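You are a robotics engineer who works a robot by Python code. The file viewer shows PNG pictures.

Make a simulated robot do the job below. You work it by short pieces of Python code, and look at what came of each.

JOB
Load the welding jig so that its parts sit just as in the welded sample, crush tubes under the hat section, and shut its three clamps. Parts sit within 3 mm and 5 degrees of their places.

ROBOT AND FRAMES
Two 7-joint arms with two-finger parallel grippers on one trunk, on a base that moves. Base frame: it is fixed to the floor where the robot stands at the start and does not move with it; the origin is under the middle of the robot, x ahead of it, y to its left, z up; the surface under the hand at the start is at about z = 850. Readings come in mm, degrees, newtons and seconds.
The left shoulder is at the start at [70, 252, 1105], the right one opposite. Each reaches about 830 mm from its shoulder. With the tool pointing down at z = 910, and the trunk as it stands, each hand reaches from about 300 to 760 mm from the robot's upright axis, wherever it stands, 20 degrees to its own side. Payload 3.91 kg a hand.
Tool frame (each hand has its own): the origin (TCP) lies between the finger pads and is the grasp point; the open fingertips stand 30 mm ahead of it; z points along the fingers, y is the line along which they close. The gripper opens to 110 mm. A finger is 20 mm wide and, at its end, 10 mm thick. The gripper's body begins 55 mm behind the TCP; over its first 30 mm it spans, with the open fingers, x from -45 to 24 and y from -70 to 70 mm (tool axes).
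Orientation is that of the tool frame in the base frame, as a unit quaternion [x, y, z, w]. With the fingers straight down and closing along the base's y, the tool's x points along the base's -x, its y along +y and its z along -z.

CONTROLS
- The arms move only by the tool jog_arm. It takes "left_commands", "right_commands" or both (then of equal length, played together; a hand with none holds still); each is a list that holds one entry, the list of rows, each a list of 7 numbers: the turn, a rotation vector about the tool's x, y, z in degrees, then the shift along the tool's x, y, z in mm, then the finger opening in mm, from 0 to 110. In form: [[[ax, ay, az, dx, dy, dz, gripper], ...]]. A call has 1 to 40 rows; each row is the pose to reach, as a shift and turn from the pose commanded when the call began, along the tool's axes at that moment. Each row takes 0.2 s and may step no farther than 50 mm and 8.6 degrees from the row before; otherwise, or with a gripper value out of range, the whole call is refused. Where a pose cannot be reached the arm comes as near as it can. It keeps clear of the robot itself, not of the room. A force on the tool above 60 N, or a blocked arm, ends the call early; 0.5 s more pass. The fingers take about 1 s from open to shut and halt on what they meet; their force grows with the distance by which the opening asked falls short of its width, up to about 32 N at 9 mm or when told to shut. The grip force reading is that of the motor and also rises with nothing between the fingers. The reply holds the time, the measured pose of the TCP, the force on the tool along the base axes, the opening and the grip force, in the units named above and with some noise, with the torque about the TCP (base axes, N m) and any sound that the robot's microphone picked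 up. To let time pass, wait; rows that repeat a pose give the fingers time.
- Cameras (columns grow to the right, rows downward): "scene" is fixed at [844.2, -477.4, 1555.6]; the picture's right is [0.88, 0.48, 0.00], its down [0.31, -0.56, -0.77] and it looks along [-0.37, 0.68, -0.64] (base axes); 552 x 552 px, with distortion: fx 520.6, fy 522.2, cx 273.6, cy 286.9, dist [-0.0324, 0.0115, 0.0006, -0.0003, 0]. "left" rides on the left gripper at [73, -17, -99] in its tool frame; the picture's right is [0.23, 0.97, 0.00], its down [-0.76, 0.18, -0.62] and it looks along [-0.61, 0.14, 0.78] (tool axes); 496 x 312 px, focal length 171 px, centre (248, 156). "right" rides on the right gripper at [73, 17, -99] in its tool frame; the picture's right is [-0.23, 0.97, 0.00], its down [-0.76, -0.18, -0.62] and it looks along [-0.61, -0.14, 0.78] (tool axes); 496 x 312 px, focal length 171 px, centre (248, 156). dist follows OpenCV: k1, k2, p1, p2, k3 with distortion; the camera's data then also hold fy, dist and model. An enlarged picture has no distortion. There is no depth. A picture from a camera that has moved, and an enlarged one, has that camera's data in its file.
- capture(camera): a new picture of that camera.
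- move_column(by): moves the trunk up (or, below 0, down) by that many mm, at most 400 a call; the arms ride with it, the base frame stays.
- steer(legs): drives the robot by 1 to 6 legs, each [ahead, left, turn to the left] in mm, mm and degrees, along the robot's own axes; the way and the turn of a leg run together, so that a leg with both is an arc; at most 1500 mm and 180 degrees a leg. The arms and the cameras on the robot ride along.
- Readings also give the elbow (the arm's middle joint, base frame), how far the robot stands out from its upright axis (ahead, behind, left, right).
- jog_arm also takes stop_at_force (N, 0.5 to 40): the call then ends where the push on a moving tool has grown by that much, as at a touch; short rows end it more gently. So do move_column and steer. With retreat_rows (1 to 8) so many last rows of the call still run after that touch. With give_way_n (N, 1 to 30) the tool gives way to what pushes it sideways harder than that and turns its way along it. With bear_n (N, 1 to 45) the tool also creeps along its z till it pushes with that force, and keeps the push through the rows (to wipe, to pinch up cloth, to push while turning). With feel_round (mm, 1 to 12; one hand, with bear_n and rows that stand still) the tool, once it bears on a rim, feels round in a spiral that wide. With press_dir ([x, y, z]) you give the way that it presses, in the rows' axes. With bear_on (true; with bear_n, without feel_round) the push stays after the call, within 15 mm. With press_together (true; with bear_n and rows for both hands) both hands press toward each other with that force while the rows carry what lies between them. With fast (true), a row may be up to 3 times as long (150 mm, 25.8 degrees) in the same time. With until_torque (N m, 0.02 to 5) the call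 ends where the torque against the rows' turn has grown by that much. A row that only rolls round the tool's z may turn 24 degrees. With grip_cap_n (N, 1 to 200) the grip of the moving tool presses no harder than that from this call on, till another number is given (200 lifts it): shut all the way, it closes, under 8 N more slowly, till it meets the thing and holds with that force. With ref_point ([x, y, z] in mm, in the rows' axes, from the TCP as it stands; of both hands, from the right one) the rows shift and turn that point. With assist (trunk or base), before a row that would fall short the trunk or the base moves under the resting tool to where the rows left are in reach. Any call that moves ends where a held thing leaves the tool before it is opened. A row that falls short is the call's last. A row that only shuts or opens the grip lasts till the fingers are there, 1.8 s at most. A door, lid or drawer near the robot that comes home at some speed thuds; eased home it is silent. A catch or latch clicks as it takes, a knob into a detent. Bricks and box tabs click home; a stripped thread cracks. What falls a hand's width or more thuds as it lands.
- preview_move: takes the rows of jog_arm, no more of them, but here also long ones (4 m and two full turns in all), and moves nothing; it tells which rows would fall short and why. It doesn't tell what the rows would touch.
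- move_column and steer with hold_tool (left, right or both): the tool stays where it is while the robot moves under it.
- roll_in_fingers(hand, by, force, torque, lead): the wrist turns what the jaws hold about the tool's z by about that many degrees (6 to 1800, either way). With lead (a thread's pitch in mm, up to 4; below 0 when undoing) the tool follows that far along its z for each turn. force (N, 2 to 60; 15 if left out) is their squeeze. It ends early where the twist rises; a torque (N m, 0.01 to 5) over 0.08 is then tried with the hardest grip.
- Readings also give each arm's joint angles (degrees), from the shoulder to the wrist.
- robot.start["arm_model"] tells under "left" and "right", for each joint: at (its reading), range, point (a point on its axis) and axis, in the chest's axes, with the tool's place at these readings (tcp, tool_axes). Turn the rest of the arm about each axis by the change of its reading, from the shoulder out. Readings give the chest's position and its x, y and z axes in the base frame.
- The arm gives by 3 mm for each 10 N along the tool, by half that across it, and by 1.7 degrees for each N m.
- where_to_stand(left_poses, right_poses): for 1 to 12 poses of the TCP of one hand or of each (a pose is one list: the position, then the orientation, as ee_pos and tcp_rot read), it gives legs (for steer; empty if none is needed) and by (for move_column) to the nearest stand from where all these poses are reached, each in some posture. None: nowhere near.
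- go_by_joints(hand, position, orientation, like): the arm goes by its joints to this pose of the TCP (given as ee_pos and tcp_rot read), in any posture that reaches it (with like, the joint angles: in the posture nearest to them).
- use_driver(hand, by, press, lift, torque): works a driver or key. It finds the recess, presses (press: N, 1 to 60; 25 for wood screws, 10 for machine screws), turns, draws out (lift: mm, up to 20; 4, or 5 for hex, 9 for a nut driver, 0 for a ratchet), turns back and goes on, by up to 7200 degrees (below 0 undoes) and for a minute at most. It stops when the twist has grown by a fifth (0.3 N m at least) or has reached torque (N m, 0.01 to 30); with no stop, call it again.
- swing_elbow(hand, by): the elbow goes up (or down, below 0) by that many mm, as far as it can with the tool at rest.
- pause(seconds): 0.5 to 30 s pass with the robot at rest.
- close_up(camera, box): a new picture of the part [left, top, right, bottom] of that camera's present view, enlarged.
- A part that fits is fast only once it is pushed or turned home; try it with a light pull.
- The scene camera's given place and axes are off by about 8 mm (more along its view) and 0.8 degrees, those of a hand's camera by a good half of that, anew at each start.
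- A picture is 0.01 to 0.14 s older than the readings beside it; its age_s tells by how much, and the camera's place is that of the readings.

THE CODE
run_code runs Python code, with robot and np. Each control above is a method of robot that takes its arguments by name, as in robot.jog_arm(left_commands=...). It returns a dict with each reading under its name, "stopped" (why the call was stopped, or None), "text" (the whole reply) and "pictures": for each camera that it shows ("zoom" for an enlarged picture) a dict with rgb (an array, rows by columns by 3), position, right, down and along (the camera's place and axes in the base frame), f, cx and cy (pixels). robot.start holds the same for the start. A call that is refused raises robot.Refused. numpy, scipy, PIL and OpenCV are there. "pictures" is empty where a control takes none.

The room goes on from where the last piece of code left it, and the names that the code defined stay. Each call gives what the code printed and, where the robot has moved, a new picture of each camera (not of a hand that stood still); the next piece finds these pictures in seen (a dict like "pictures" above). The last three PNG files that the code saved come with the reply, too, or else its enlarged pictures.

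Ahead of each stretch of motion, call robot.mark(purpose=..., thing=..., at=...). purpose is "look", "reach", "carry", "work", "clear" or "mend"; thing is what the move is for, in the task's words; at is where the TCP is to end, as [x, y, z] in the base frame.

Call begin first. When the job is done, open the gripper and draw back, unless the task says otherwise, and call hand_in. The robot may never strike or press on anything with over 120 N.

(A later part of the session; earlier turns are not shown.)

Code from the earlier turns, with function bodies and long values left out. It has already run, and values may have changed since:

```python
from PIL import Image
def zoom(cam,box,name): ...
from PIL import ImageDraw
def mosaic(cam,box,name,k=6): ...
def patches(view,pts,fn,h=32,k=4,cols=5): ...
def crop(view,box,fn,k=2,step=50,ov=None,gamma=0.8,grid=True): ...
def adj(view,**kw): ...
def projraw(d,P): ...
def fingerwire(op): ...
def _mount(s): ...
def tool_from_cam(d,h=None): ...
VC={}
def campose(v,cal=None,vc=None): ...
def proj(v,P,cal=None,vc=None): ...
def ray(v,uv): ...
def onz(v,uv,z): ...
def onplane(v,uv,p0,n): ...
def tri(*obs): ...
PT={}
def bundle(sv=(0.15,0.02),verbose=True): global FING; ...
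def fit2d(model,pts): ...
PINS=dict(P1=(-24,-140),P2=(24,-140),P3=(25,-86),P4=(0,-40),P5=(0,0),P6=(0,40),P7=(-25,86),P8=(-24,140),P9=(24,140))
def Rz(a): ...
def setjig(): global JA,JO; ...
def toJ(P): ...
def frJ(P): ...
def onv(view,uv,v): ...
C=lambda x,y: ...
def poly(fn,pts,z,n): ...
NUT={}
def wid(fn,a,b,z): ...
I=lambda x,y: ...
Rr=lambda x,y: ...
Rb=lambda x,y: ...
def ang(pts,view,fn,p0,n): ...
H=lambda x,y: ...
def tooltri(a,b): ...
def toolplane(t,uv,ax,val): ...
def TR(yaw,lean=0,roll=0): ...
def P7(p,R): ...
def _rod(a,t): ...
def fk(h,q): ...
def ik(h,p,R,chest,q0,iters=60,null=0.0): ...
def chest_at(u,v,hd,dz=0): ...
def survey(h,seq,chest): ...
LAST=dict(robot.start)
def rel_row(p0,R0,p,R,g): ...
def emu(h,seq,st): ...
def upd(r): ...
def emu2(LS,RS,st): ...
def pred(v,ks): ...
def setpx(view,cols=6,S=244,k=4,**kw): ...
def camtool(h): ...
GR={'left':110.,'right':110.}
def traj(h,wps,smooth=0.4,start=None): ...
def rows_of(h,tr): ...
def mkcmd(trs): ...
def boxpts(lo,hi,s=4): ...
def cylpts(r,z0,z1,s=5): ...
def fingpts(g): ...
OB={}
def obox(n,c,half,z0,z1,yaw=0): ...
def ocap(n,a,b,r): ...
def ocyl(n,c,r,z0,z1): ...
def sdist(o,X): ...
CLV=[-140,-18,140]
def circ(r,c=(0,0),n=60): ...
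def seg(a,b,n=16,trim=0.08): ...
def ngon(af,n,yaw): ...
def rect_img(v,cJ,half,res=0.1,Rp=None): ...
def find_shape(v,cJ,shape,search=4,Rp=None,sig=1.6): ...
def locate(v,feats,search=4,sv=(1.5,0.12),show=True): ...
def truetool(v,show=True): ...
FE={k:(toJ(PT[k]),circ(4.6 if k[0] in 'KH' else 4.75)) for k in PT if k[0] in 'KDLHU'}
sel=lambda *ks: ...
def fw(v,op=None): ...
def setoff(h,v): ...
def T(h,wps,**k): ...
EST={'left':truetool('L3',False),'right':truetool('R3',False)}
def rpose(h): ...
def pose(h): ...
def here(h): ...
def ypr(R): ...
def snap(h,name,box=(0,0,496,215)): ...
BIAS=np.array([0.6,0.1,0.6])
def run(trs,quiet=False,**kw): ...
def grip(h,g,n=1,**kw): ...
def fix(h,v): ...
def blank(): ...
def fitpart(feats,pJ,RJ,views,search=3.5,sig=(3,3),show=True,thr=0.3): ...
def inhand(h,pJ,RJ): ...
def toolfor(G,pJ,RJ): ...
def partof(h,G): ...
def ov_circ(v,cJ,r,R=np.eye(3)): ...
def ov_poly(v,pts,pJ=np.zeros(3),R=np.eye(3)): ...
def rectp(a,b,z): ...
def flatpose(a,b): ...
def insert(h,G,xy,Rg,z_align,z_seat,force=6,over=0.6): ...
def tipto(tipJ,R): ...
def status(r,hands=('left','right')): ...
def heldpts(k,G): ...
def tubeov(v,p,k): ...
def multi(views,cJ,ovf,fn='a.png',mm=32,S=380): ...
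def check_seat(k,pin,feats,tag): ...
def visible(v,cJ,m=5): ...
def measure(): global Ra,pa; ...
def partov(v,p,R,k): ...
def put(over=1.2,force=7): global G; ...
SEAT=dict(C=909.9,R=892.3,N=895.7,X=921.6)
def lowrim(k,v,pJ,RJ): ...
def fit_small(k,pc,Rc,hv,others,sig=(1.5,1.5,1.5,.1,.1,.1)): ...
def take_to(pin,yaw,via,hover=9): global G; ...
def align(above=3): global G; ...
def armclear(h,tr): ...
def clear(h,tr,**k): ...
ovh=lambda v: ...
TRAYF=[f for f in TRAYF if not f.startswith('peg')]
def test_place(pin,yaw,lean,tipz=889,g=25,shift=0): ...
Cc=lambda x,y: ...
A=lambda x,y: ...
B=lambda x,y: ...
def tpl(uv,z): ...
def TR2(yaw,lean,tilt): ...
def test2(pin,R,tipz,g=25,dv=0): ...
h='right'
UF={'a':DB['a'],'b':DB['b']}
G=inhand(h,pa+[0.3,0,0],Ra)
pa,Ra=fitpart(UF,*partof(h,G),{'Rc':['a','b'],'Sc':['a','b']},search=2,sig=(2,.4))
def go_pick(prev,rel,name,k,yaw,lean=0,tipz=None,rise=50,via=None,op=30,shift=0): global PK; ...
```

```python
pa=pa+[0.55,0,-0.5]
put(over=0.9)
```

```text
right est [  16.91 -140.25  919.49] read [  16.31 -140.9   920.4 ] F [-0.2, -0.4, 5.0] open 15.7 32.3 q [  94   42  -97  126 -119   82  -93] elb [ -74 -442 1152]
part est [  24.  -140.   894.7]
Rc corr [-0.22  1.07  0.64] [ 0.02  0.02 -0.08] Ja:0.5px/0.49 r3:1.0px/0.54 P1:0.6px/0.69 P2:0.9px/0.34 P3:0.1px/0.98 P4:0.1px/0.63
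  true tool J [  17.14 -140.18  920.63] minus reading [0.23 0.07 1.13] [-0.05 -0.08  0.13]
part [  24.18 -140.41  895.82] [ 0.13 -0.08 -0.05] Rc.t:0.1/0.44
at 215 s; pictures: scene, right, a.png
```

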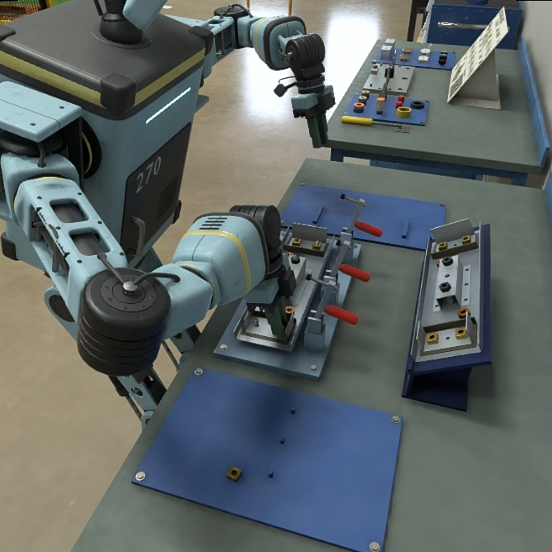

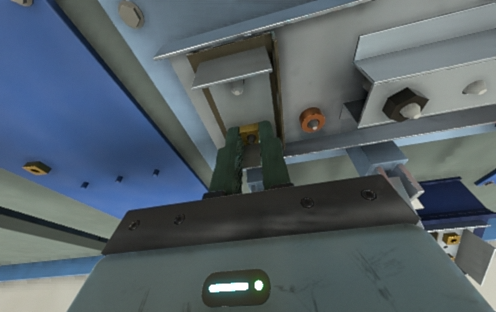

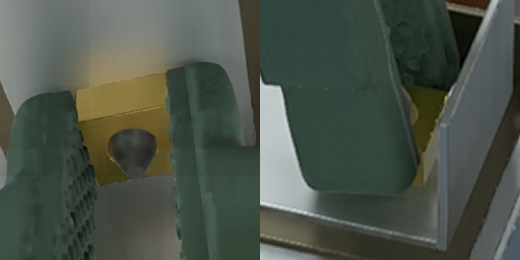

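```python
best=max((find_shape('S0',[89.9,-349.5,868.5],circ(r_),1)[1]+find_shape('R3',[89.9,-349.5,868.5],circ(r_),1.5)[1],r_) for r_ in (2.2,2.4,2.6,2.8,3.0)); print(best)
for i in range(3):
    c_=FE[f'peg{i}'][0]; vs=('S0','R2','R3') if i<2 else ('S0','R2')
    ob=[(v,proj(v,frJ(find_shape(v,c_,circ(best[1]),0.8)[0]))[0]) for v in vs]; P=tri(*ob)
    print(toJ(P),[np.round(np.linalg.norm(proj(v,P)[0]-uv),1) for v,uv in ob]); FE[f'peg{i}']=(toJ(P),circ(best[1]))
TRAYF+=['peg0','peg1','peg2']
go_pick('third square nut',25,'fourth square nut','N2',NUT['N2'][1]-JA,lean=0,tipz=861,shift=-2,rise=40,via=[([12,-260,972],TR(-3,8))],op=29)
take_to('P1',0,[([-5,-270,975],TR(-3))],hover=14)
```

```text
(np.float64(1.3716772569353506), 2.6)
[  90.07 -290.43  869.14] [np.float64(0.4), np.float64(2.3), np.float64(4.7)]
[  89.97 -349.65  868.68] [np.float64(0.1), np.float64(0.4), np.float64(0.7)]
[  89.98 -409.69  868.48] [np.float64(0.3), np.float64(0.3)]
clear right 12 rows: fing-DRlip 3.7@1, fing-onP2N 3.9@1, fing-Uf 4.3@1, fing-UwB 6.2@1, fing-DR 6.6@1, fing-P2 8.1@2
right est [  41.1  -426.32  910.61] read [  42.22 -425.72  906.5 ] F [0.2, -0.4, 0.2] open 27.9 0.1 q [  94   76  -95  106  -98   73 -140] elb [-225 -554 1188]
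Rp corr [-1.21  2.96  4.24] [ 0.05 -0.04 -0.62] N2:0.6px/0.88 peg0:0.3px/0.40 peg1:1.9px/0.39
  true tool J [  41.07 -425.86  909.9 ] minus reading [-0.03  0.46 -0.71] [ 0.06 -0.32 -0.74]
clear right 5 rows: fing-table 2.6@5, fing-N2 5.9@3, fing-peg2 31.9@3
right est [  41.1  -426.32  891.  ] read [  40.38 -425.19  888.5 ] F [-0.1, 0.13, 0.1] open 16.0 31.6 q [  92   75  -96  104  -99   71 -140] elb [-220 -551 1180]
Rg corr [0.33 0.81 1.93] [ 0.11 -0.03 -0.06] peg0:0.5px/0.41 peg1:0.5px/0.37
  true tool J [  42.31 -425.42  889.7 ] minus reading [ 1.21  0.91 -1.3 ] [0.01 0.19 0.42]
part [  41.04 -425.34  867.61] [-8.58  0.    0.  ] Rg.t:0.0/0.80
clear right 13 rows: held-UwA 2.8@13, fing-table 3.1@1, fing-UwA 5.7@13, fing-P1 15.7@13
right est [ -22.73 -139.89  947.88] read [ -23.01 -141.38  948.1 ] F [-0.5, 0.7, -0.3] open 16.0 32.3 q [  97   43  -95  129 -103   85  -95] elb [ -74 -448 1168]
Rh corr [-0.7   0.18  1.11] [ 0.07 -0.   -0.03] Ja:0.2px/0.47 r3:0.3px/0.59 P3:0.1px/0.89 P4:0.1px/0.73 P5:0.2px/0.65
  true tool J [ -24.49 -141.78  948.93] minus reading [-1.76 -1.89  1.05] [0.15 0.01 0.18]
part [ -25.75 -141.79  926.84] [0.18 0.01 0.15] Rh.t:0.0/0.67
  shift in hand [0.01 0.05 0.  ]
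at 225 s; pictures: scene, right, z.png, a.png
```

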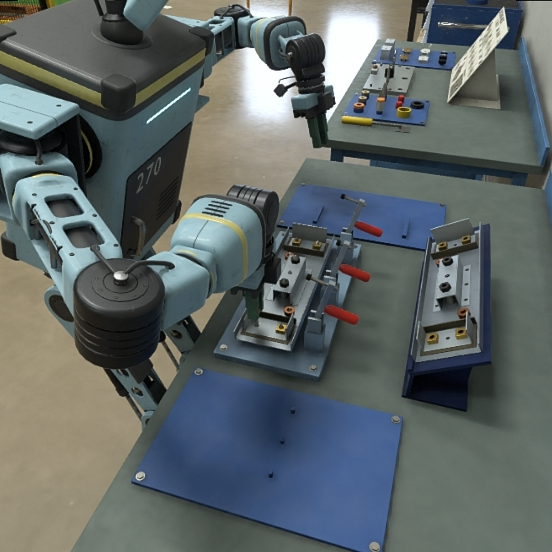

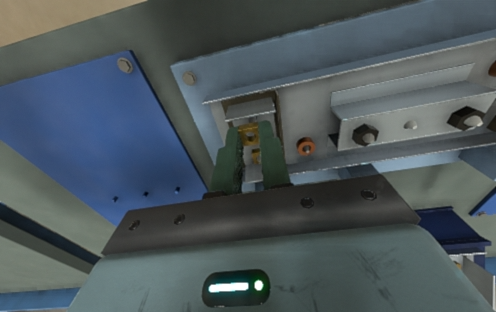

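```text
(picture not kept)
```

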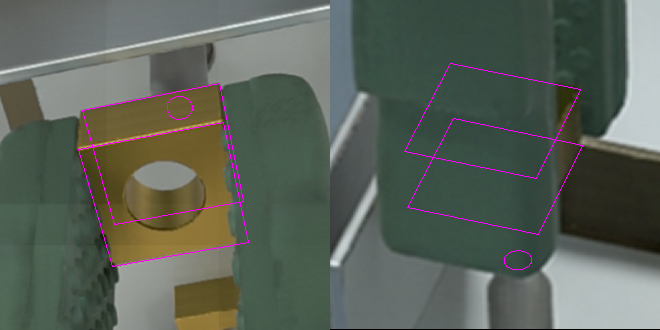

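```python
pa=pa+[0,0.4,0]
put(over=0.8)
```

```text
right est [ -22.74 -140.34  916.89] read [ -22.5  -140.26  916.5 ] F [0.2, 0.0, 2.0] open 16.0 31.6 q [  94   43  -97  126 -107   83  -95] elb [ -77 -444 1153]
part est [ -24.  -140.   894.8]
Rc corr [-0.25  0.75  1.09] [-0.01 -0.01 -0.13] Ja:0.7px/0.50 r3:0.6px/0.54 P1:1.0px/0.60 P3:0.2px/0.96 P4:0.2px/0.72 P5:0.1px/0.69
  true tool J [ -22.79 -140.55  916.93] minus reading [-0.06 -0.21  0.04] [0.22 0.06 0.23]
part [ -24.12 -140.46  894.86] [0.23 0.05 0.22] Rc.t:0.0/0.30
at 227 s; pictures: scene, right, a.png
```

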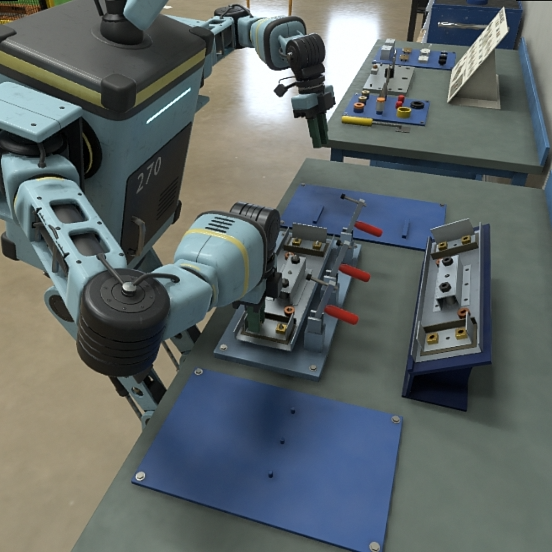

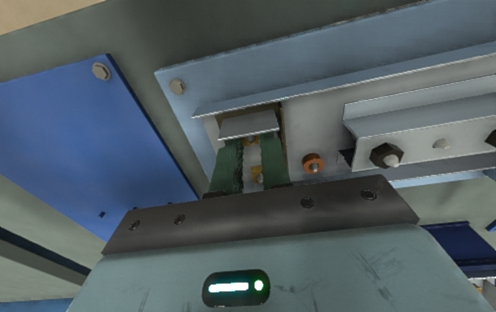

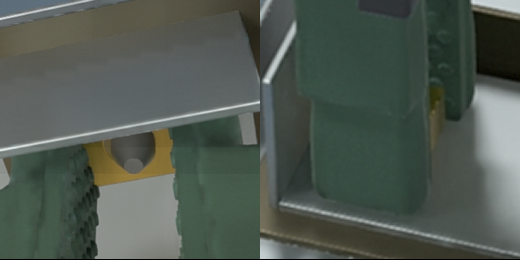

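```python
h='right'; top=np.array([20,-150,1085.])
robot.mark(purpose='clear',thing='fourth square nut',at=frJ(top).tolist()); grip(h,25,quiet=True); p=here(h)
t=traj(h,[(p+[1,0,45],EST[h][1],25,120),([-15,-145,1035],TR(0),32),(top,TR(0),36)])
assert clear(h,t,top=6)>1
r=run({h:t})
snap(h,'Rv',(100,0,496,200)); locate('Rv',sel(*[f for f in list(PINS)+['Ja','Jb','T1a'] if visible('Rv',FE[f][0],3)]),search=4); fix(h,'Rv')
snap('left','Lv',(0,20,250,220)); locate('Lv',sel('Jc','Jd','T2a','P4','P5','P6','P7'),search=3); fix('left','Lv')
mosaic('scene',[205,205,375,380],'Sv')
crop('Rv',(450,0,2376,900),'a.png',k=0.62,grid=False); crop('Sv',(0,0,1020,1050),'b.png',k=0.8,grid=False)
```

```text
clear right 8 rows: fing-Uf 1.7@1, fing-onP1N 3.7@1, fing-DRlip 3.8@1, fing-DR 4.0@1, fing-UwA 5.4@1, fing-chan 6.1@1
right est [  20. -150. 1085.] read [  18.48 -148.01 1082.7 ] F [0.8, 0.4, 0.0] open 37.0 0.1 q [ 111   43  -84  121  -83   96 -100] elb [ -71 -444 1237]
Rv corr [-0.09  1.32  0.65] [-0.03  0.02  0.02] P1:0.4px/0.89 P2:0.4px/0.79 P3:0.3px/0.86 P4:0.5px/0.76 P5:0.5px/0.64 P6:0.2px/1.00 P9:0.2px/1.03 Ja:0.5px/0.56 Jb:0.1px/0.52 T1a:0.3px/0.61
  true tool J [  18.34 -149.11 1083.44] minus reading [-1.66  0.89 -1.56] [-0.54  0.13 -0.38]
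Lv corr [-0.23 -0.22 -0.49] [-0.03  0.04 -0.  ] Jc:0.2px/0.67 Jd:0.3px/0.64 P4:0.1px/0.90 P5:0.2px/0.71 P6:0.1px/0.64 P7:0.3px/1.04
  true tool J [ -42.09  399.5  1040.82] minus reading [-0.08  0.12 -0.19] [-0.02 -0.02  0.03]
at 230 s; pictures: scene, right, a.png, b.png
```

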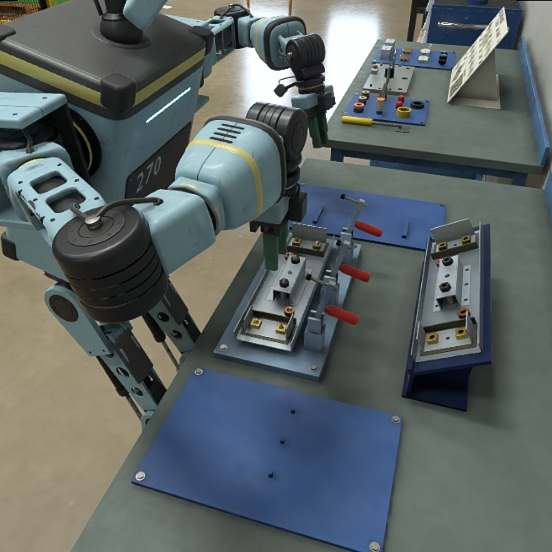

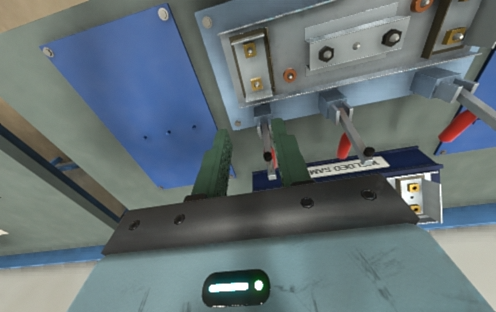

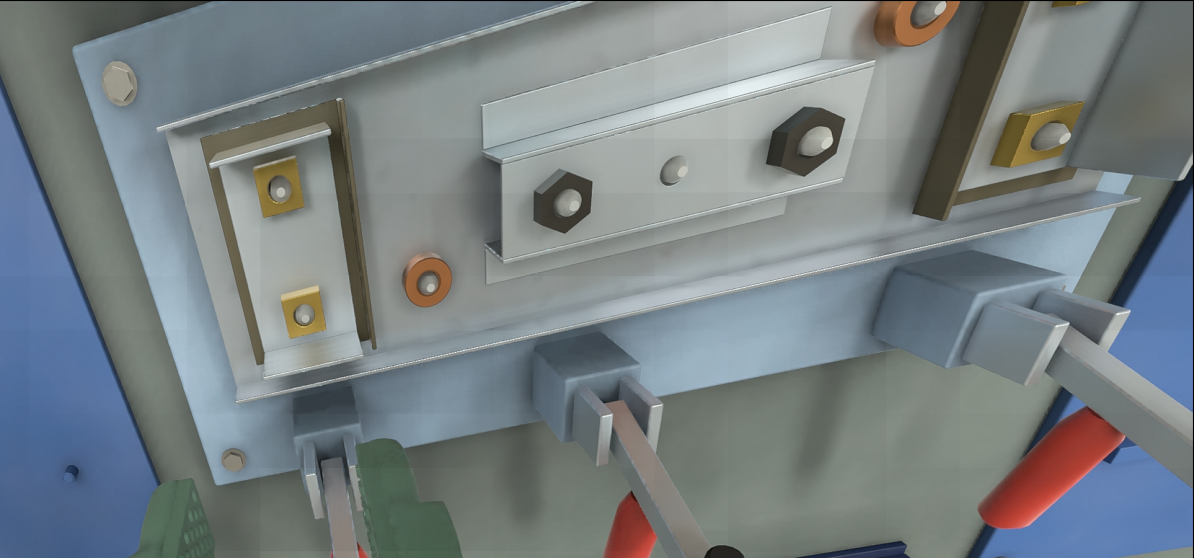

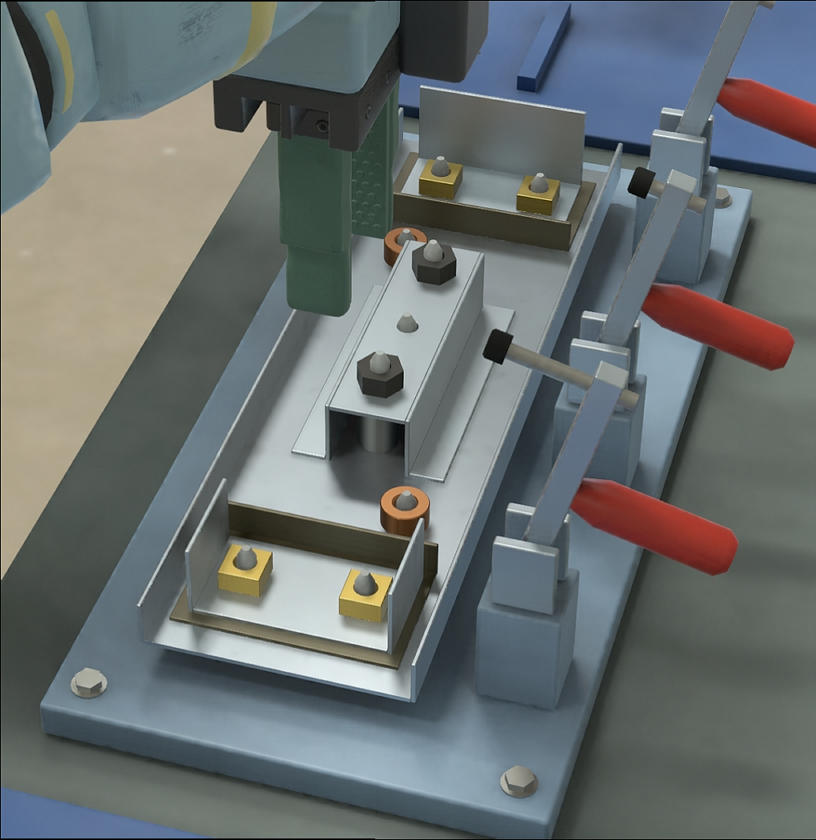

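```python
def audit(views):
    for pin,k in (('P1','N'),('P2','N'),('P3','R'),('P4','X'),('P6','X'),('P7','R'),('P8','N'),('P9','N')):
        c_=np.r_[PINS[pin],SEAT[k]]; mk={'N':lambda y:ngon(16.65,4,y),'X':lambda y:ngon(17.35,6,90+y),'R':lambda y:circ(9.85)}[k]
        p_,_=fitpart({'t':((0,0,0),mk(0))},c_,np.eye(3),{v:['t'] for v in views},search=1.8,sig=(1.5,.01),show=False,thr=0.2)
        ys=np.arange(-8,8.1,1); y=[int(ys[np.argmax([find_shape(v,p_,mk(y),0.4)[1] for y in ys])]) for v in views[:1]] if k!='R' else ''
        print(pin,k,p_-c_,y)
audit(['Sv','Rv'])
PIV=np.array([88.,928.4])
def lever(v,ang,s,perp):
    a=np.radians(ang); d=np.array([-np.cos(a),np.sin(a)]); n=np.array([np.sin(a),np.cos(a)]); q=PIV+s*d+perp*n
    return np.array([q[0],v,q[1]])
def leanof(ang): return np.interp(ang,[-5,25,105],[40,10,-20])
def clpose(v,ang,perp=52,back=0):
    R=TR(0,leanof(ang)); return lever(v,ang,38,perp)-Rz(JA).T@R@[0,0,18+back],R
def setclamp(i,ang):
    v=CLV[i]; L=40 if i!=1 else 14
    ocap(f'bar{i}',lever(v,ang,0,0),lever(v,ang,91,0),7); ocap(f'spin{i}',lever(v,ang,88,12),lever(v,ang,88,-L+4),4); ocap(f'hand{i}',lever(v,ang,38,14),lever(v,ang,38,60),10)
    ocap(f'pad{i}',lever(v,ang,88,-L+1),lever(v,ang,88,-L+2),8.5)
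for i in range(3): setclamp(i,105)
print(lever(-140,105,38,66),lever(-140,105,88,-40),lever(-140,1,88,-43.3))
def arc(h,v,a0,a1,g=0,step=5): return [(frJ(clpose(v,a)[0]),clpose(v,a)[1],g) for a in np.linspace(a0,a1,int(np.ceil(abs(a1-a0)/step))+1)[1:]]
t=traj(h,[([130,-145,1085],TR(0,-12),36),(*clpose(-140,105,back=40),36,130)])
t2=traj(h,[(*clpose(-140,105),36,60)],start=t[-1][:2])
clear(h,t+t2,top=6); print(robot.preview_move(**mkcmd({h:t+t2+arc(h,-140,105,-2)}))['text'])
print(robot.preview_move(**mkcmd({h:arc(h,-18,110,-2)}))['text']); print(robot.preview_move(**mkcmd({'left':arc('left',140,110,-2)}))['text'])
ovc=lambda v,i,ang:[proj(v,frJ([lever(CLV[i],ang,0,0),lever(CLV[i],ang,95,0)])),proj(v,frJ([lever(CLV[i],ang,38,0),lever(CLV[i],ang,38,68)])),proj(v,frJ([lever(CLV[i],ang,88,0),lever(CLV[i],ang,88,-43 if i!=1 else -17)]))]
crop('Rv',(850,550,2000,1140),'a.png',k=0.6,grid=False,ov=ovc('Rv',0,105)+ovc('Rv',1,105))
```

```text
P1 N [-0.54 -0.6  -0.3 ] [0]
P2 N [ 0.31 -0.43 -0.36] [1]
P3 R [-0.62  0.11 -0.2 ] 
P4 X [ 0.22 -0.42 -0.36] [0]
P6 X [ 0.61 -0.19 -0.33] [0]
P7 R [-0.01 -0.18 -0.09] 
P8 N [ 0.14 -0.39 -0.62] [1]
P9 N [-0.4  -0.13 -0.3 ] [0]
[ 161.59 -140.    948.02] [  72.14 -140.   1023.75] [  -0.74 -140.    886.64]
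clear right 14 rows: fing-hand0 8.0@14, fing-spin0 15.9@6, fing-bar0 17.5@5, fing-pad0 23.3@2, body-spin0 30.1@14, body-bar0 34.6@14
every row is in reach
every row is in reach
every row is in reach
at 230 s; pictures: scene, a.png
```

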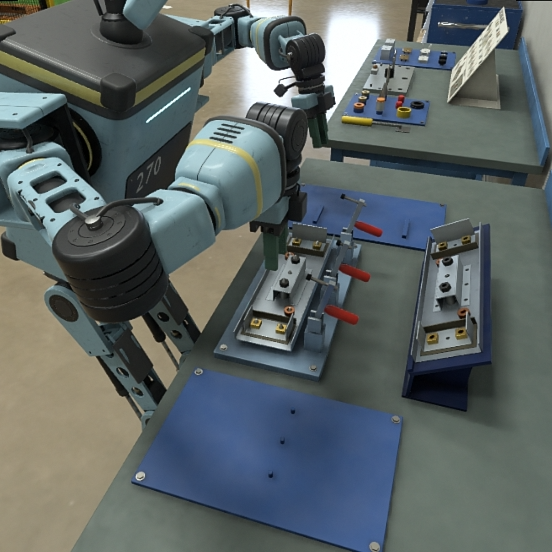

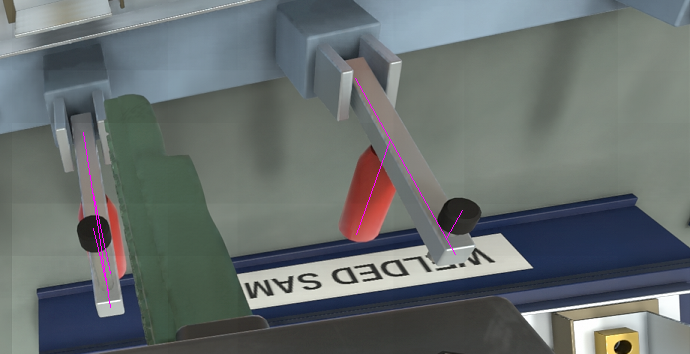

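```python
robot.mark(purpose='reach',thing='right clamp',at=frJ(clpose(-140,105)[0]).tolist())
r=run({h:t}); assert not r['stopped']
def loc_clamp(h,extra={}):
    v='Cv'; snap(h,v,(0,0,496,200))
    F_={f:FE[f] for f in ['P2','P3','P9','P4','P5','P6','Jb','Jd','T1c','peg1','peg2']}; F_.update(extra)
    def unblocked(c):
        a=toJ(campose(v,vc={})[0]); X=a+(c-a)*np.linspace(0,0.93,150)[:,None]
        return all(sdist(o,X).min()>2.5 for n,o in OB.items() if n[:3] in('bar','spi','han','pad','pos','che','Lle','UwB','UwA'))
    locate(v,{k:f for k,f in F_.items() if visible(v,f[0],3) and (k in extra or unblocked(f[0]))},search=4.5); fix(h,v)
loc_clamp(h)
crop('Cv',(700,0,2400,1200),'a.png',k=0.4,grid=False,ov=ovc('Cv',0,105)+ovc('Cv',1,105))
assert np.linalg.norm(here(h)-clpose(-140,105,back=40)[0])<6
t=traj(h,[(*clpose(-140,105),36,60)]); assert clear(h,t)>2
r=run({h:t}); r=grip(h,0,3); print(LAST['right_ft_torque'])
assert 15<LAST['right_opening']<23
robot.mark(purpose='work',thing='right clamp',at=frJ(clpose(-140,0)[0]).tolist())
r=run({h:arc(h,-140,105,30)},stop_at_force=25); print(LAST['right_ft_torque'])
snap(h,'Cw',(100,0,400,200)); mosaic('scene',[250,235,375,370],'Sw')
multi(['Cw','Sw'],np.array([55,-140,955.]),lambda v:ovc(v,0,30),fn='b.png',mm=75,S=400)
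```

```text
right est [ 167.9  -140.   1006.15] read [ 170.41 -139.12 1005.9 ] F [-0.1, -1.3, 0.6] open 37.0 0.0 q [ 102   20  -87   63  -80  104 -136] elb [ -12 -325 1190]
Cv corr [ 0.53 -0.62  1.33] [-0.06 -0.01 -0.07] Jb:0.2px/0.49 peg1:0.3px/0.40 peg2:0.1px/0.39
  true tool J [ 170.57 -138.48 1007.21] minus reading [2.67 1.52 1.06] [ 0.02 -0.02  0.16]
clear right 6 rows: fing-hand0 7.5@4, body-spin0 30.1@6, fing-spin0 34.1@6, body-bar0 34.6@6
right est [ 154.22 -140.    968.56] read [ 153.82 -140.38  968.3 ] F [-0.1, 0.9, -0.3] open 37.0 0.0 q [ 100   23  -90   69  -81   99 -134] elb [ -17 -337 1177]
right est [ 154.22 -140.    968.56] read [ 153.72 -140.36  968.3 ] F [0.24, -0.32, 0.08] open 17.3 31.6 q [ 100   23  -90   69  -81   99 -134] elb [ -17 -337 1177]
[0.03, -0.03, -0.01]
right est [  78.55 -140.   1010.25] read [  79.25 -139.64 1010.5 ] F [6.0, 3.0, -2.1] open 17.3 31.9 q [ 104   40  -90  116 -102   87 -105] elb [ -60 -429 1203]
[0.04, -0.49, 0.08]
at 238 s; pictures: scene, right, a.png, b.png
```

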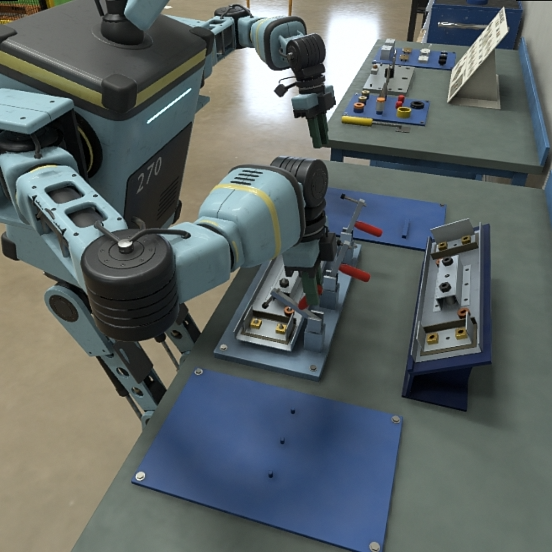

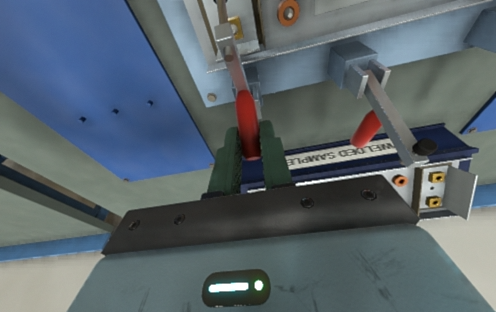

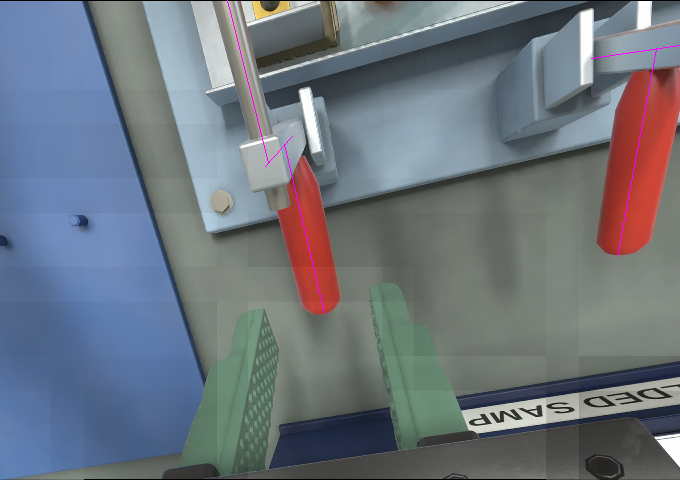

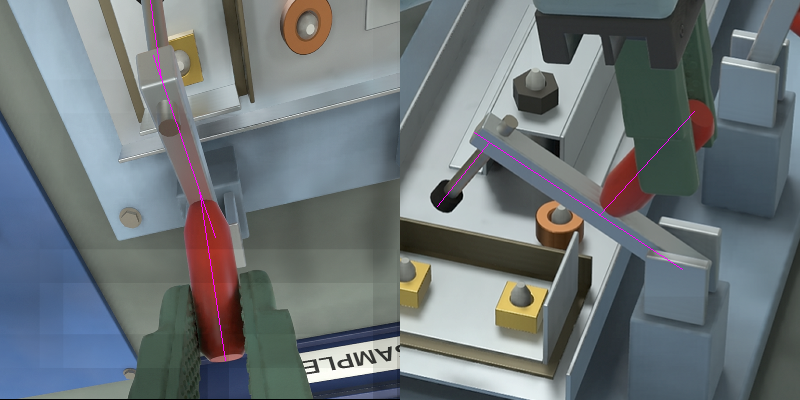

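```python
def clangle(v,i,guess=0,span=8):
    "fit the bar's angle from its side face in view v"
    side=-5 if toJ(campose(v)[0])[1]<CLV[i] else 5
    Rp=np.array([[1,0,0],[0,0,1],[0,-1,0.]]).T; out=[]
    for a in np.arange(guess-span,guess+span+.01,0.5):
        c_=lever(CLV[i]+side,a,72,0); L=lambda s,p:(lever(0,a,s,p)-lever(0,a,72,0))[[0,2]]
        out.append((find_shape(v,c_,np.r_[seg(L(50,5.7),L(94,5.7),30),seg(L(50,-5.7),L(94,-5.7),30)],0.15,Rp,sig=3)[1],a))
    return max(out)
print('before',clangle('Sw',0,30))
r=run({h:arc(h,-140,30,-1.5,step=3)},stop_at_force=28); print(LAST['right_ft_torque'])
snap(h,'Cw',(100,0,400,200)); mosaic('scene',[235,245,365,375],'Sw'); print(clangle('Sw',0,3))
multi(['Cw','Sw'],np.array([40,-140,930.]),lambda v:ovc(v,0,0),fn='b.png',mm=70,S=420)
```

```text
before (np.float64(0.36306476200442434), np.float64(33.0))
right est [  37.95 -140.    993.86] read [  40.25 -140.07  995.1 ] F [6.5, 3.1, 5.1] open 17.3 32.0 q [ 100   44  -99  138 -140   89  -82] elb [ -74 -448 1184]
NOTE ['heard: click']
[-0.02, 0.03, 0.06]
(np.float64(0.5583628471083347), np.float64(2.5))
at 241 s; pictures: scene, right, b.png
```

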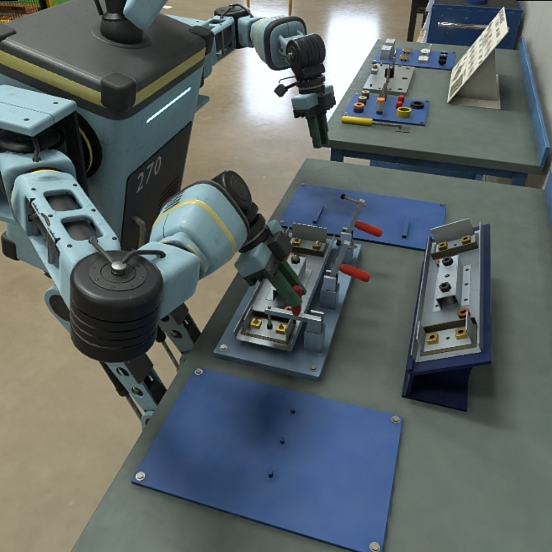

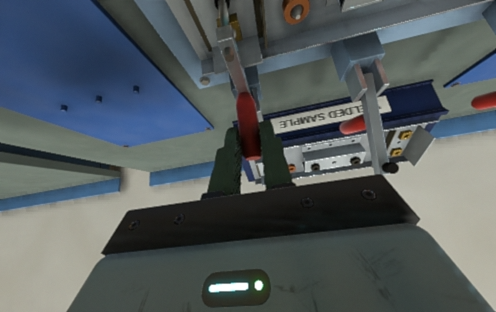

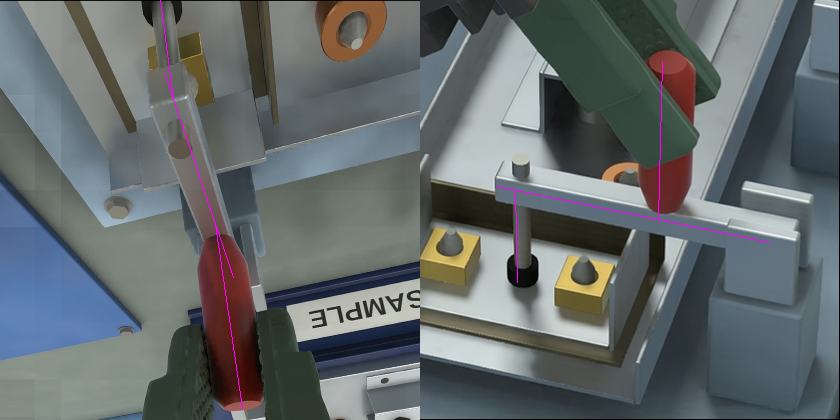

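```python
def sideview(v,i,fn,vv=None,c=(45,925),half=62,res=0.16):
    Rp=np.array([[1,0,0],[0,0,-1],[0,1,0.]]).T
    im=Image.fromarray(rect_img(v,np.array([c[0],CLV[i] if vv is None else vv,c[1]]),half,res,Rp)); dr=ImageDraw.Draw(im)
    for z in range(870,1000,10):
        y=(c[1]-z+half)/res; dr.text((0,y-5),str(z),fill='yellow')
        for u in range(-20,110,10):
            x=(u-c[0]+half)/res; dr.line([x-2,y,x+2,y],fill='magenta'); dr.line([x,y-2,x,y+2],fill='magenta')
    for u in range(-10,110,10): dr.text(((u-c[0]+half)/res-4,0),str(u),fill='yellow')
    im.save(fn)
sideview('Sw',0,'a.png',vv=-145)
multi(['Sw'],np.array([0,-140,890.]),lambda v:[ov_circ(v,[0.5,-140,886.4],6.2)],fn='b.png',mm=20,S=400)
```

```text
at 241 s; pictures: a.png, b.png
```

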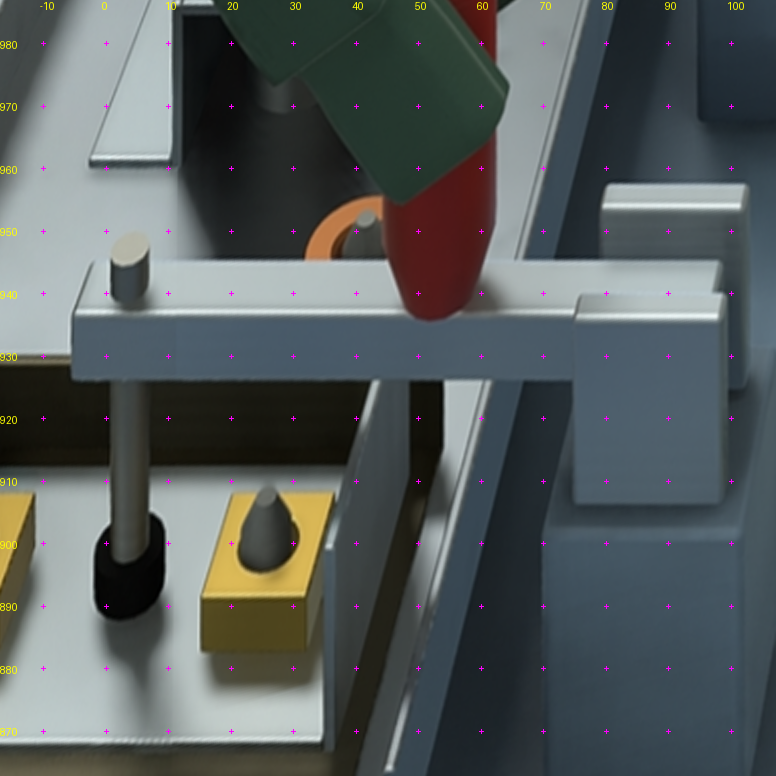

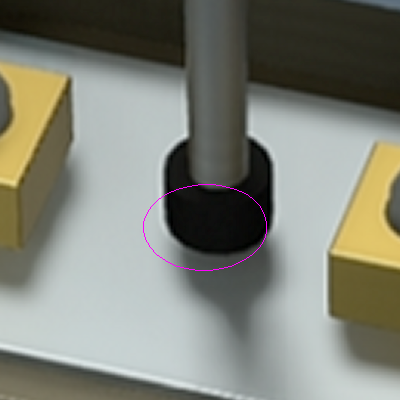

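```python
r=run({h:arc(h,-140,-1.5,-4.5,step=1)+[(frJ(clpose(-140,-4.5)[0]),clpose(-140,-4.5)[1],0)]*2},stop_at_force=14); print(LAST['right_ft_torque'])
mosaic('scene',[235,245,365,375],'Sx')
def baredge(v,i,us=(14,62)):
    Rp=np.array([[1,0,0],[0,0,1],[0,-1,0.]]).T
    z=[find_shape(v,[u,CLV[i]-5,931.7],np.r_[seg((-6,-5.4),(6,-5.4),30)],2.5,Rp,sig=3) for u in us]
    return [round(float(q[0][2]),2) for q in z],[round(float(q[1]),2) for q in z]
print(baredge('Sw',0,(20,68)),baredge('Sx',0,(20,68)))
multi(['Sw','Sx'],np.array([0,-140,905.]),lambda v:[ov_circ(v,[2,-140,886.4],5.6)],fn='b.png',mm=30,S=330)
```

```text
(estimate reset from readings)
right est [  40.32 -140.73  995.24] read [  39.94 -140.62  994.7 ] F [10.84, 1.93, 8.61] open 17.3 32.5 q [  99   44 -100  140 -145   91  -81] elb [ -73 -445 1178]
[-0.09, -0.11, -0.06]
([931.5, 931.6], [0.87, 0.65]) ([931.6, 931.6], [0.87, 0.65])
at 242 s; pictures: scene, right, b.png
```

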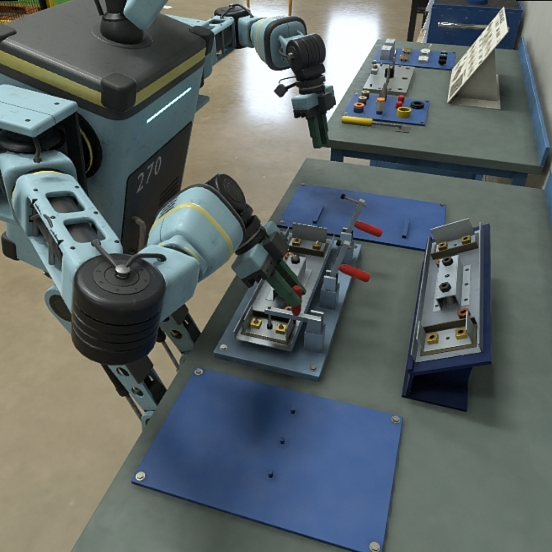

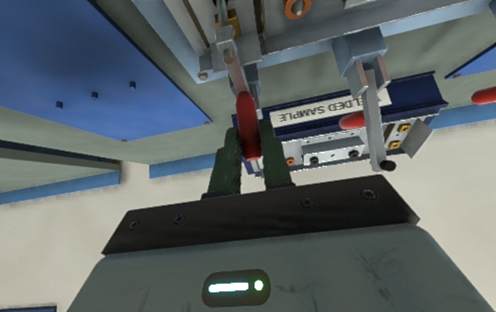

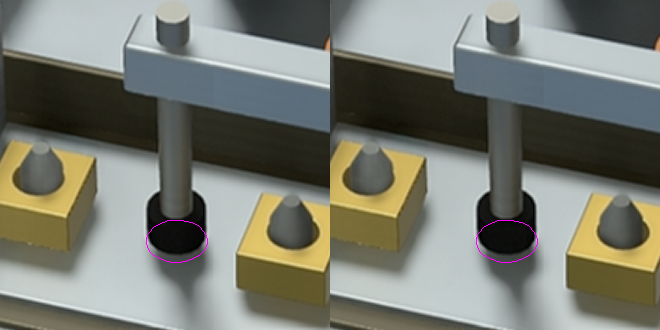

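```python
PIV=np.array([87.2,931.6]); A0=105.5
def leanof(ang): return np.interp(ang,[-4,16,A0],[30,10,-20])
def clpose(v,ang,perp=52,back=0):
    R=TR(0,leanof(ang)); return lever(v,ang,35.7,perp)-Rz(JA).T@R@[0,0,18+back],R
def setclamp(i,ang):
    v=CLV[i]; L=40 if i!=1 else 14
    ocap(f'bar{i}',lever(v,ang,0,0),lever(v,ang,88,0),7.5); ocap(f'spin{i}',lever(v,ang,85.2,12),lever(v,ang,85.2,-L+4),4); ocap(f'hand{i}',lever(v,ang,35.7,14),lever(v,ang,35.7,60),10)
    ocap(f'pad{i}',lever(v,ang,85.2,-L+1),lever(v,ang,85.2,-L+2),8)
ovc=lambda v,i,ang:[proj(v,frJ([lever(CLV[i],ang,0,0),lever(CLV[i],ang,92,0)])),proj(v,frJ([lever(CLV[i],ang,35.7,0),lever(CLV[i],ang,35.7,68)])),proj(v,frJ([lever(CLV[i],ang,85.2,0),lever(CLV[i],ang,85.2,-43 if i!=1 else -17)]))]
setclamp(0,0); setclamp(1,A0); setclamp(2,A0)
p=here(h)
robot.mark(purpose='clear',thing='right clamp',at=frJ(p+[-8,0,50]).tolist()); r=grip(h,36,2)
EST[h]=((rpose(h)[0]+camtool(h)[0])/2+Rz(JA)@BIAS,camtool(h)[1]); p=here(h)
t=traj(h,[(p+[-5,0,52],TR(0,30),36,120),([50,-85,1085],TR(0,10),36),([135,-25,1085],TR(0,-12),36),(*clpose(-18,A0,back=40),36,130)])
assert clear(h,t,top=5)>3
robot.mark(purpose='reach',thing='middle clamp',at=frJ(clpose(-18,A0)[0]).tolist())
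r=run({h:t}); assert not r['stopped']
def loc_clamp(h,extra={}):
    v='Cv'; snap(h,v,(0,0,496,200))
    F_={f:FE[f] for f in ['P2','P3','P9','P4','P5','P6','Jb','Jd','T1c','T2c','peg1','peg2']}; F_.update(extra)
    def unblocked(c):
        a=toJ(campose(v,vc={})[0]); X=a+(c-a)*np.linspace(0,0.93,150)[:,None]
        return all(sdist(o,X).min()>2.5 for n,o in OB.items() if n[:3] in('bar','spi','han','pad','pos','che','Lle','UwB','UwA','sam'))
    try: locate(v,{k:f for k,f in F_.items() if visible(v,f[0],3) and (k in extra or unblocked(f[0]))},search=4.5)
    except Exception as e: print('no features; camera pose used'); VC.pop(v,None); truetool(v)
    fix(h,v)
loc_clamp(h)
crop('Cv',(400,0,2400,1200),'a.png',k=0.35,grid=False,ov=ovc('Cv',0,0)+ovc('Cv',1,A0))
assert np.linalg.norm(here(h)-clpose(-18,A0,back=40)[0])<6
t=traj(h,[(*clpose(-18,A0),36,60)]); assert clear(h,t)>2
r=run({h:t},quiet=True); r=grip(h,0,2); assert 15<LAST['right_opening']<23
robot.mark(purpose='work',thing='middle clamp',at=frJ(clpose(-18,0)[0]).tolist())
t=arc(h,-18,A0,-3.5,step=4); assert clear(h,t,skip=('hand1','bar1','spin1','pad1'))>5
r=run({h:t},stop_at_force=28); print(LAST['right_ft_torque'])
mosaic('scene',[235,215,375,375],'Sx'); print(baredge('Sx',0,(20,68)),baredge('Sx',1,(20,68)))
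crop('Sx',(0,0,840,960),'b.png',k=0.6,grid=False)
```

```text
right est [  40.32 -140.73  995.24] read [  40.04 -140.64  994.8 ] F [0.01, -0.03, -0.3] open 35.4 0.2 q [  99   44 -100  140 -145   90  -81] elb [ -73 -445 1178]
clear right 13 rows: fing-hand0 7.3@1, fing-spin1 16.5@11, fing-bar1 18.7@10, fing-hand1 22.8@13, fing-pad1 27.1@10
(estimate reset from readings)
right est [160.99 -15.76 999.32] read [161.19 -14.77 997.9 ] F [-0.2, 1.6, 0.5] open 35.4 0.0 q [ 101    3  -86   52  -81  102 -130] elb [   2 -227 1185]
Cv corr [0.47 1.56 0.87] [-0.2   0.01  0.03] P2:0.8px/0.56 P3:0.9px/1.04 Jb:2.6px/0.65 Jd:0.1px/0.69 peg1:2.0px/0.36 peg2:0.2px/0.38
  true tool J [ 160.03  -15.81 1000.46] minus reading [-0.95 -0.05  1.14] [-0.24  0.05  0.03]
Traceback (most recent call last):
  File "code80", line 30, in <module>
    assert np.linalg.norm(here(h)-clpose(-18,A0,back=40)[0])<6
           ^^^^^^^^^^^^^^^^^^^^^^^^^^^^^^^^^^^^^^^^^^^^^^^^^^^
AssertionError
at 247 s; pictures: scene, right, a.png
```

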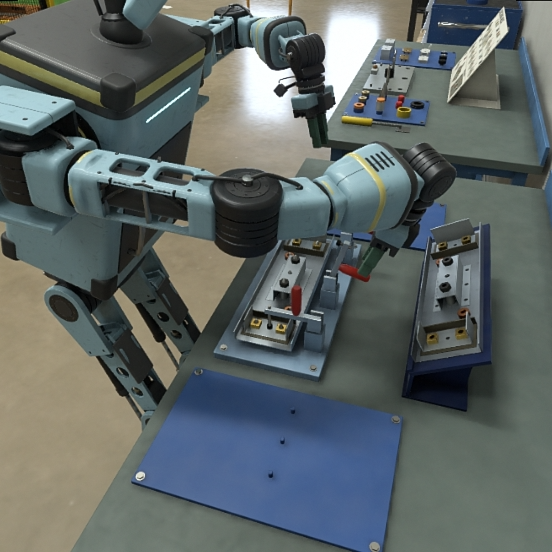

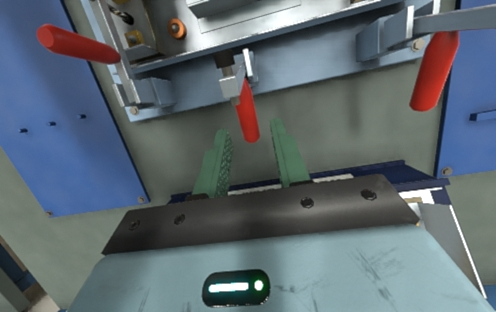

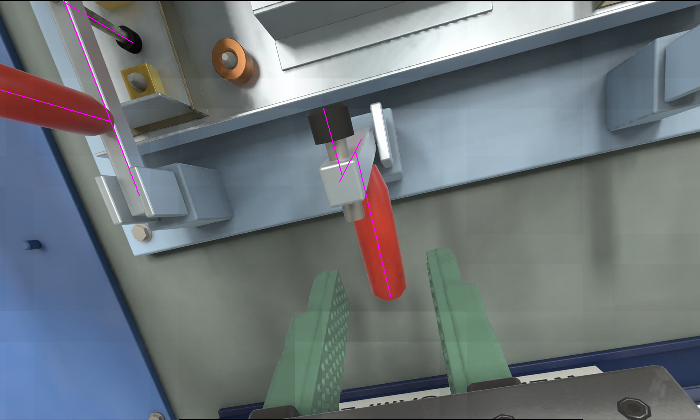

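```python
t=traj(h,[(*clpose(-18,A0),36,60)]); assert clear(h,t)>2
r=run({h:t}); loc_clamp(h); print(here(h)-clpose(-18,A0)[0]); blank()
assert np.linalg.norm(here(h)-clpose(-18,A0)[0])<4
r=run({h:[(frJ(clpose(-18,A0)[0]),clpose(-18,A0)[1],0)]*4}); assert 15<LAST['right_opening']<23
robot.mark(purpose='work',thing='middle clamp',at=frJ(clpose(-18,0)[0]).tolist())
t=arc(h,-18,A0,-3.5,step=4); assert clear(h,t,skip=('hand1','bar1','spin1','pad1'))>5
r=run({h:t},stop_at_force=28); print(LAST['right_ft_torque'])
mosaic('scene',[235,215,375,375],'Sx'); print(baredge('Sx',0,(20,68)),baredge('Sx',1,(20,68)))
crop('Sx',(0,0,840,960),'b.png',k=0.6,grid=False)
```

```text
clear right 5 rows: fing-hand1 7.1@3, fing-spin1 29.7@1, body-spin1 29.9@5, fing-cheek1 33.7@5
right est [153.01 -18.   969.02] read [151.31 -19.38 968.4 ] F [-0.5, -0.2, 0.1] open 35.4 0.0 q [  98    5  -88   55  -82  100 -129] elb [   1 -237 1167]
Cv corr [-1.11  1.94  0.25] [-0.4   0.04 -0.02] P2:1.1px/0.66 P3:0.8px/1.07 peg1:0.4px/0.40
  true tool J [152.45 -18.32 968.61] minus reading [-0.56 -0.32 -0.41] [-0.58 -0.04  0.16]
[-0.56 -0.32 -0.41]
right est [153.01 -18.   969.02] read [151.4  -18.89 968.6 ] F [-1.18, 1.89, -0.03] open 17.7 32.3 q [  98    5  -87   56  -82   99 -129] elb [  -1 -236 1167]
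clear right 28 rows: fing-cheek1 30.3@6, body-sample3 42.9@1, body-sample 78.0@1, body-hand0 83.4@28
right est [ 39.53 -18.   996.99] read [ 42.12 -18.45 997.1 ] F [2.6, 2.8, -0.6] open 17.7 31.9 q [ 106   20  -99  123 -125   91  -74] elb [  -9 -325 1203]
NOTE ['heard: click']
[-0.3, 0.02, -0.02]
([931.49, 931.6], [0.8, 0.64]) ([931.6, 931.51], [0.73, 0.66])
at 255 s; pictures: scene, right, z.png, b.png
```

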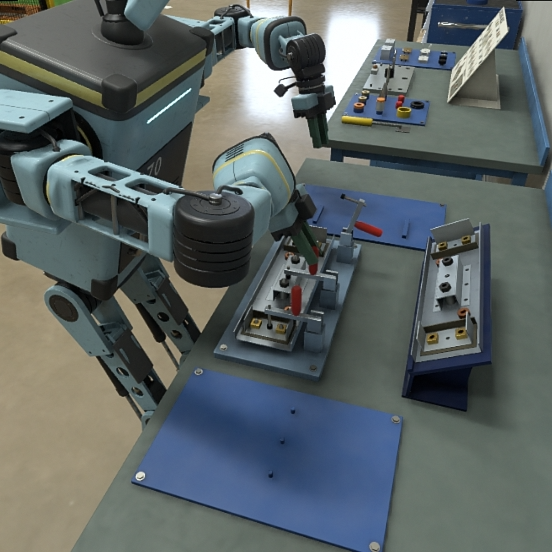

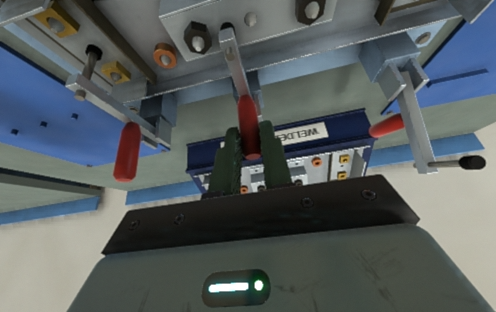

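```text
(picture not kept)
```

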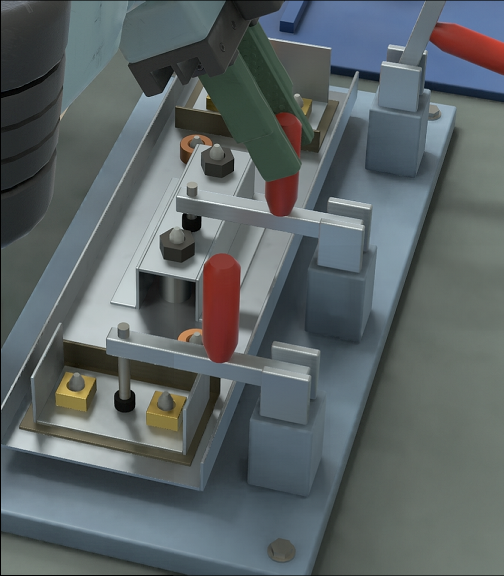

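```python
setclamp(1,0); rest=np.array([-10,-185,1160.])
robot.mark(purpose='clear',thing='middle clamp',at=frJ(rest).tolist()); r=grip(h,36,2); p=here(h)
t=traj(h,[(p+[-8,0,55],TR(0,24),36,120),([10,-70,1110],TR(0,10),70),(rest,TR(0),110)])
assert clear(h,t,top=5)>3
r=run({h:t}); assert not r['stopped']
h='left'
t=traj(h,[([60,290,1065],TR(-6,0),36),([160,175,1055],TR(0,-16),36),(*clpose(140,A0,back=40),36,130)])
assert clear(h,t,top=5)>8
pv=robot.preview_move(**mkcmd({h:t+arc(h,140,A0+4,-4,step=6)}))['text']; assert 'every row' in pv,pv
robot.mark(purpose='reach',thing='left clamp',at=frJ(clpose(140,A0)[0]).tolist())
r=run({h:t}); assert not r['stopped']
loc_clamp(h); print(here(h)-clpose(140,A0,back=40)[0])
crop('Cv',(400,0,2400,1200),'a.png',k=0.35,grid=False,ov=ovc('Cv',2,A0)+ovc('Cv',1,0))
```

```text
right est [ 39.53 -18.   996.99] read [ 42.22 -18.46 997.  ] F [-0.27, 0.06, -0.08] open 35.5 0.1 q [ 106   20  -99  123 -125   91  -74] elb [  -9 -322 1205]
clear right 10 rows: fing-hand1 8.0@1, fing-bar1 32.8@1, fing-cheek1 36.9@1, fing-spin1 48.7@1, fing-P4 56.8@1
right est [ -10. -185. 1160.] read [ -10.93 -185.66 1160.9 ] F [0.8, 0.0, 0.9] open 107.7 0.1 q [ 117   49  -75  125  -71  104 -101] elb [ -96 -470 1258]
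clear left 12 rows: fing-spin2 16.5@9, fing-bar2 20.2@9, fing-hand2 22.8@12, body-sample3 50.2@12, fing-pad2 62.1@10
left est [ 166.69  140.   1006.61] read [ 168.07  139.99 1007.6 ] F [0.8, 0.7, 0.1] open 36.1 0.1 q [ 102   18  -86   63  -81  104 -133] elb [  -3  337 1186]
Cv corr [-0.05 -0.91 -0.24] [-0.03  0.    0.  ] Jd:0.0px/0.67
  true tool J [ 168.12  139.72 1007.74] minus reading [ 1.43 -0.28  1.13] [-0.08 -0.21 -0.17]
[ 1.43 -0.28  1.13]
at 262 s; pictures: scene, right, left, a.png
```

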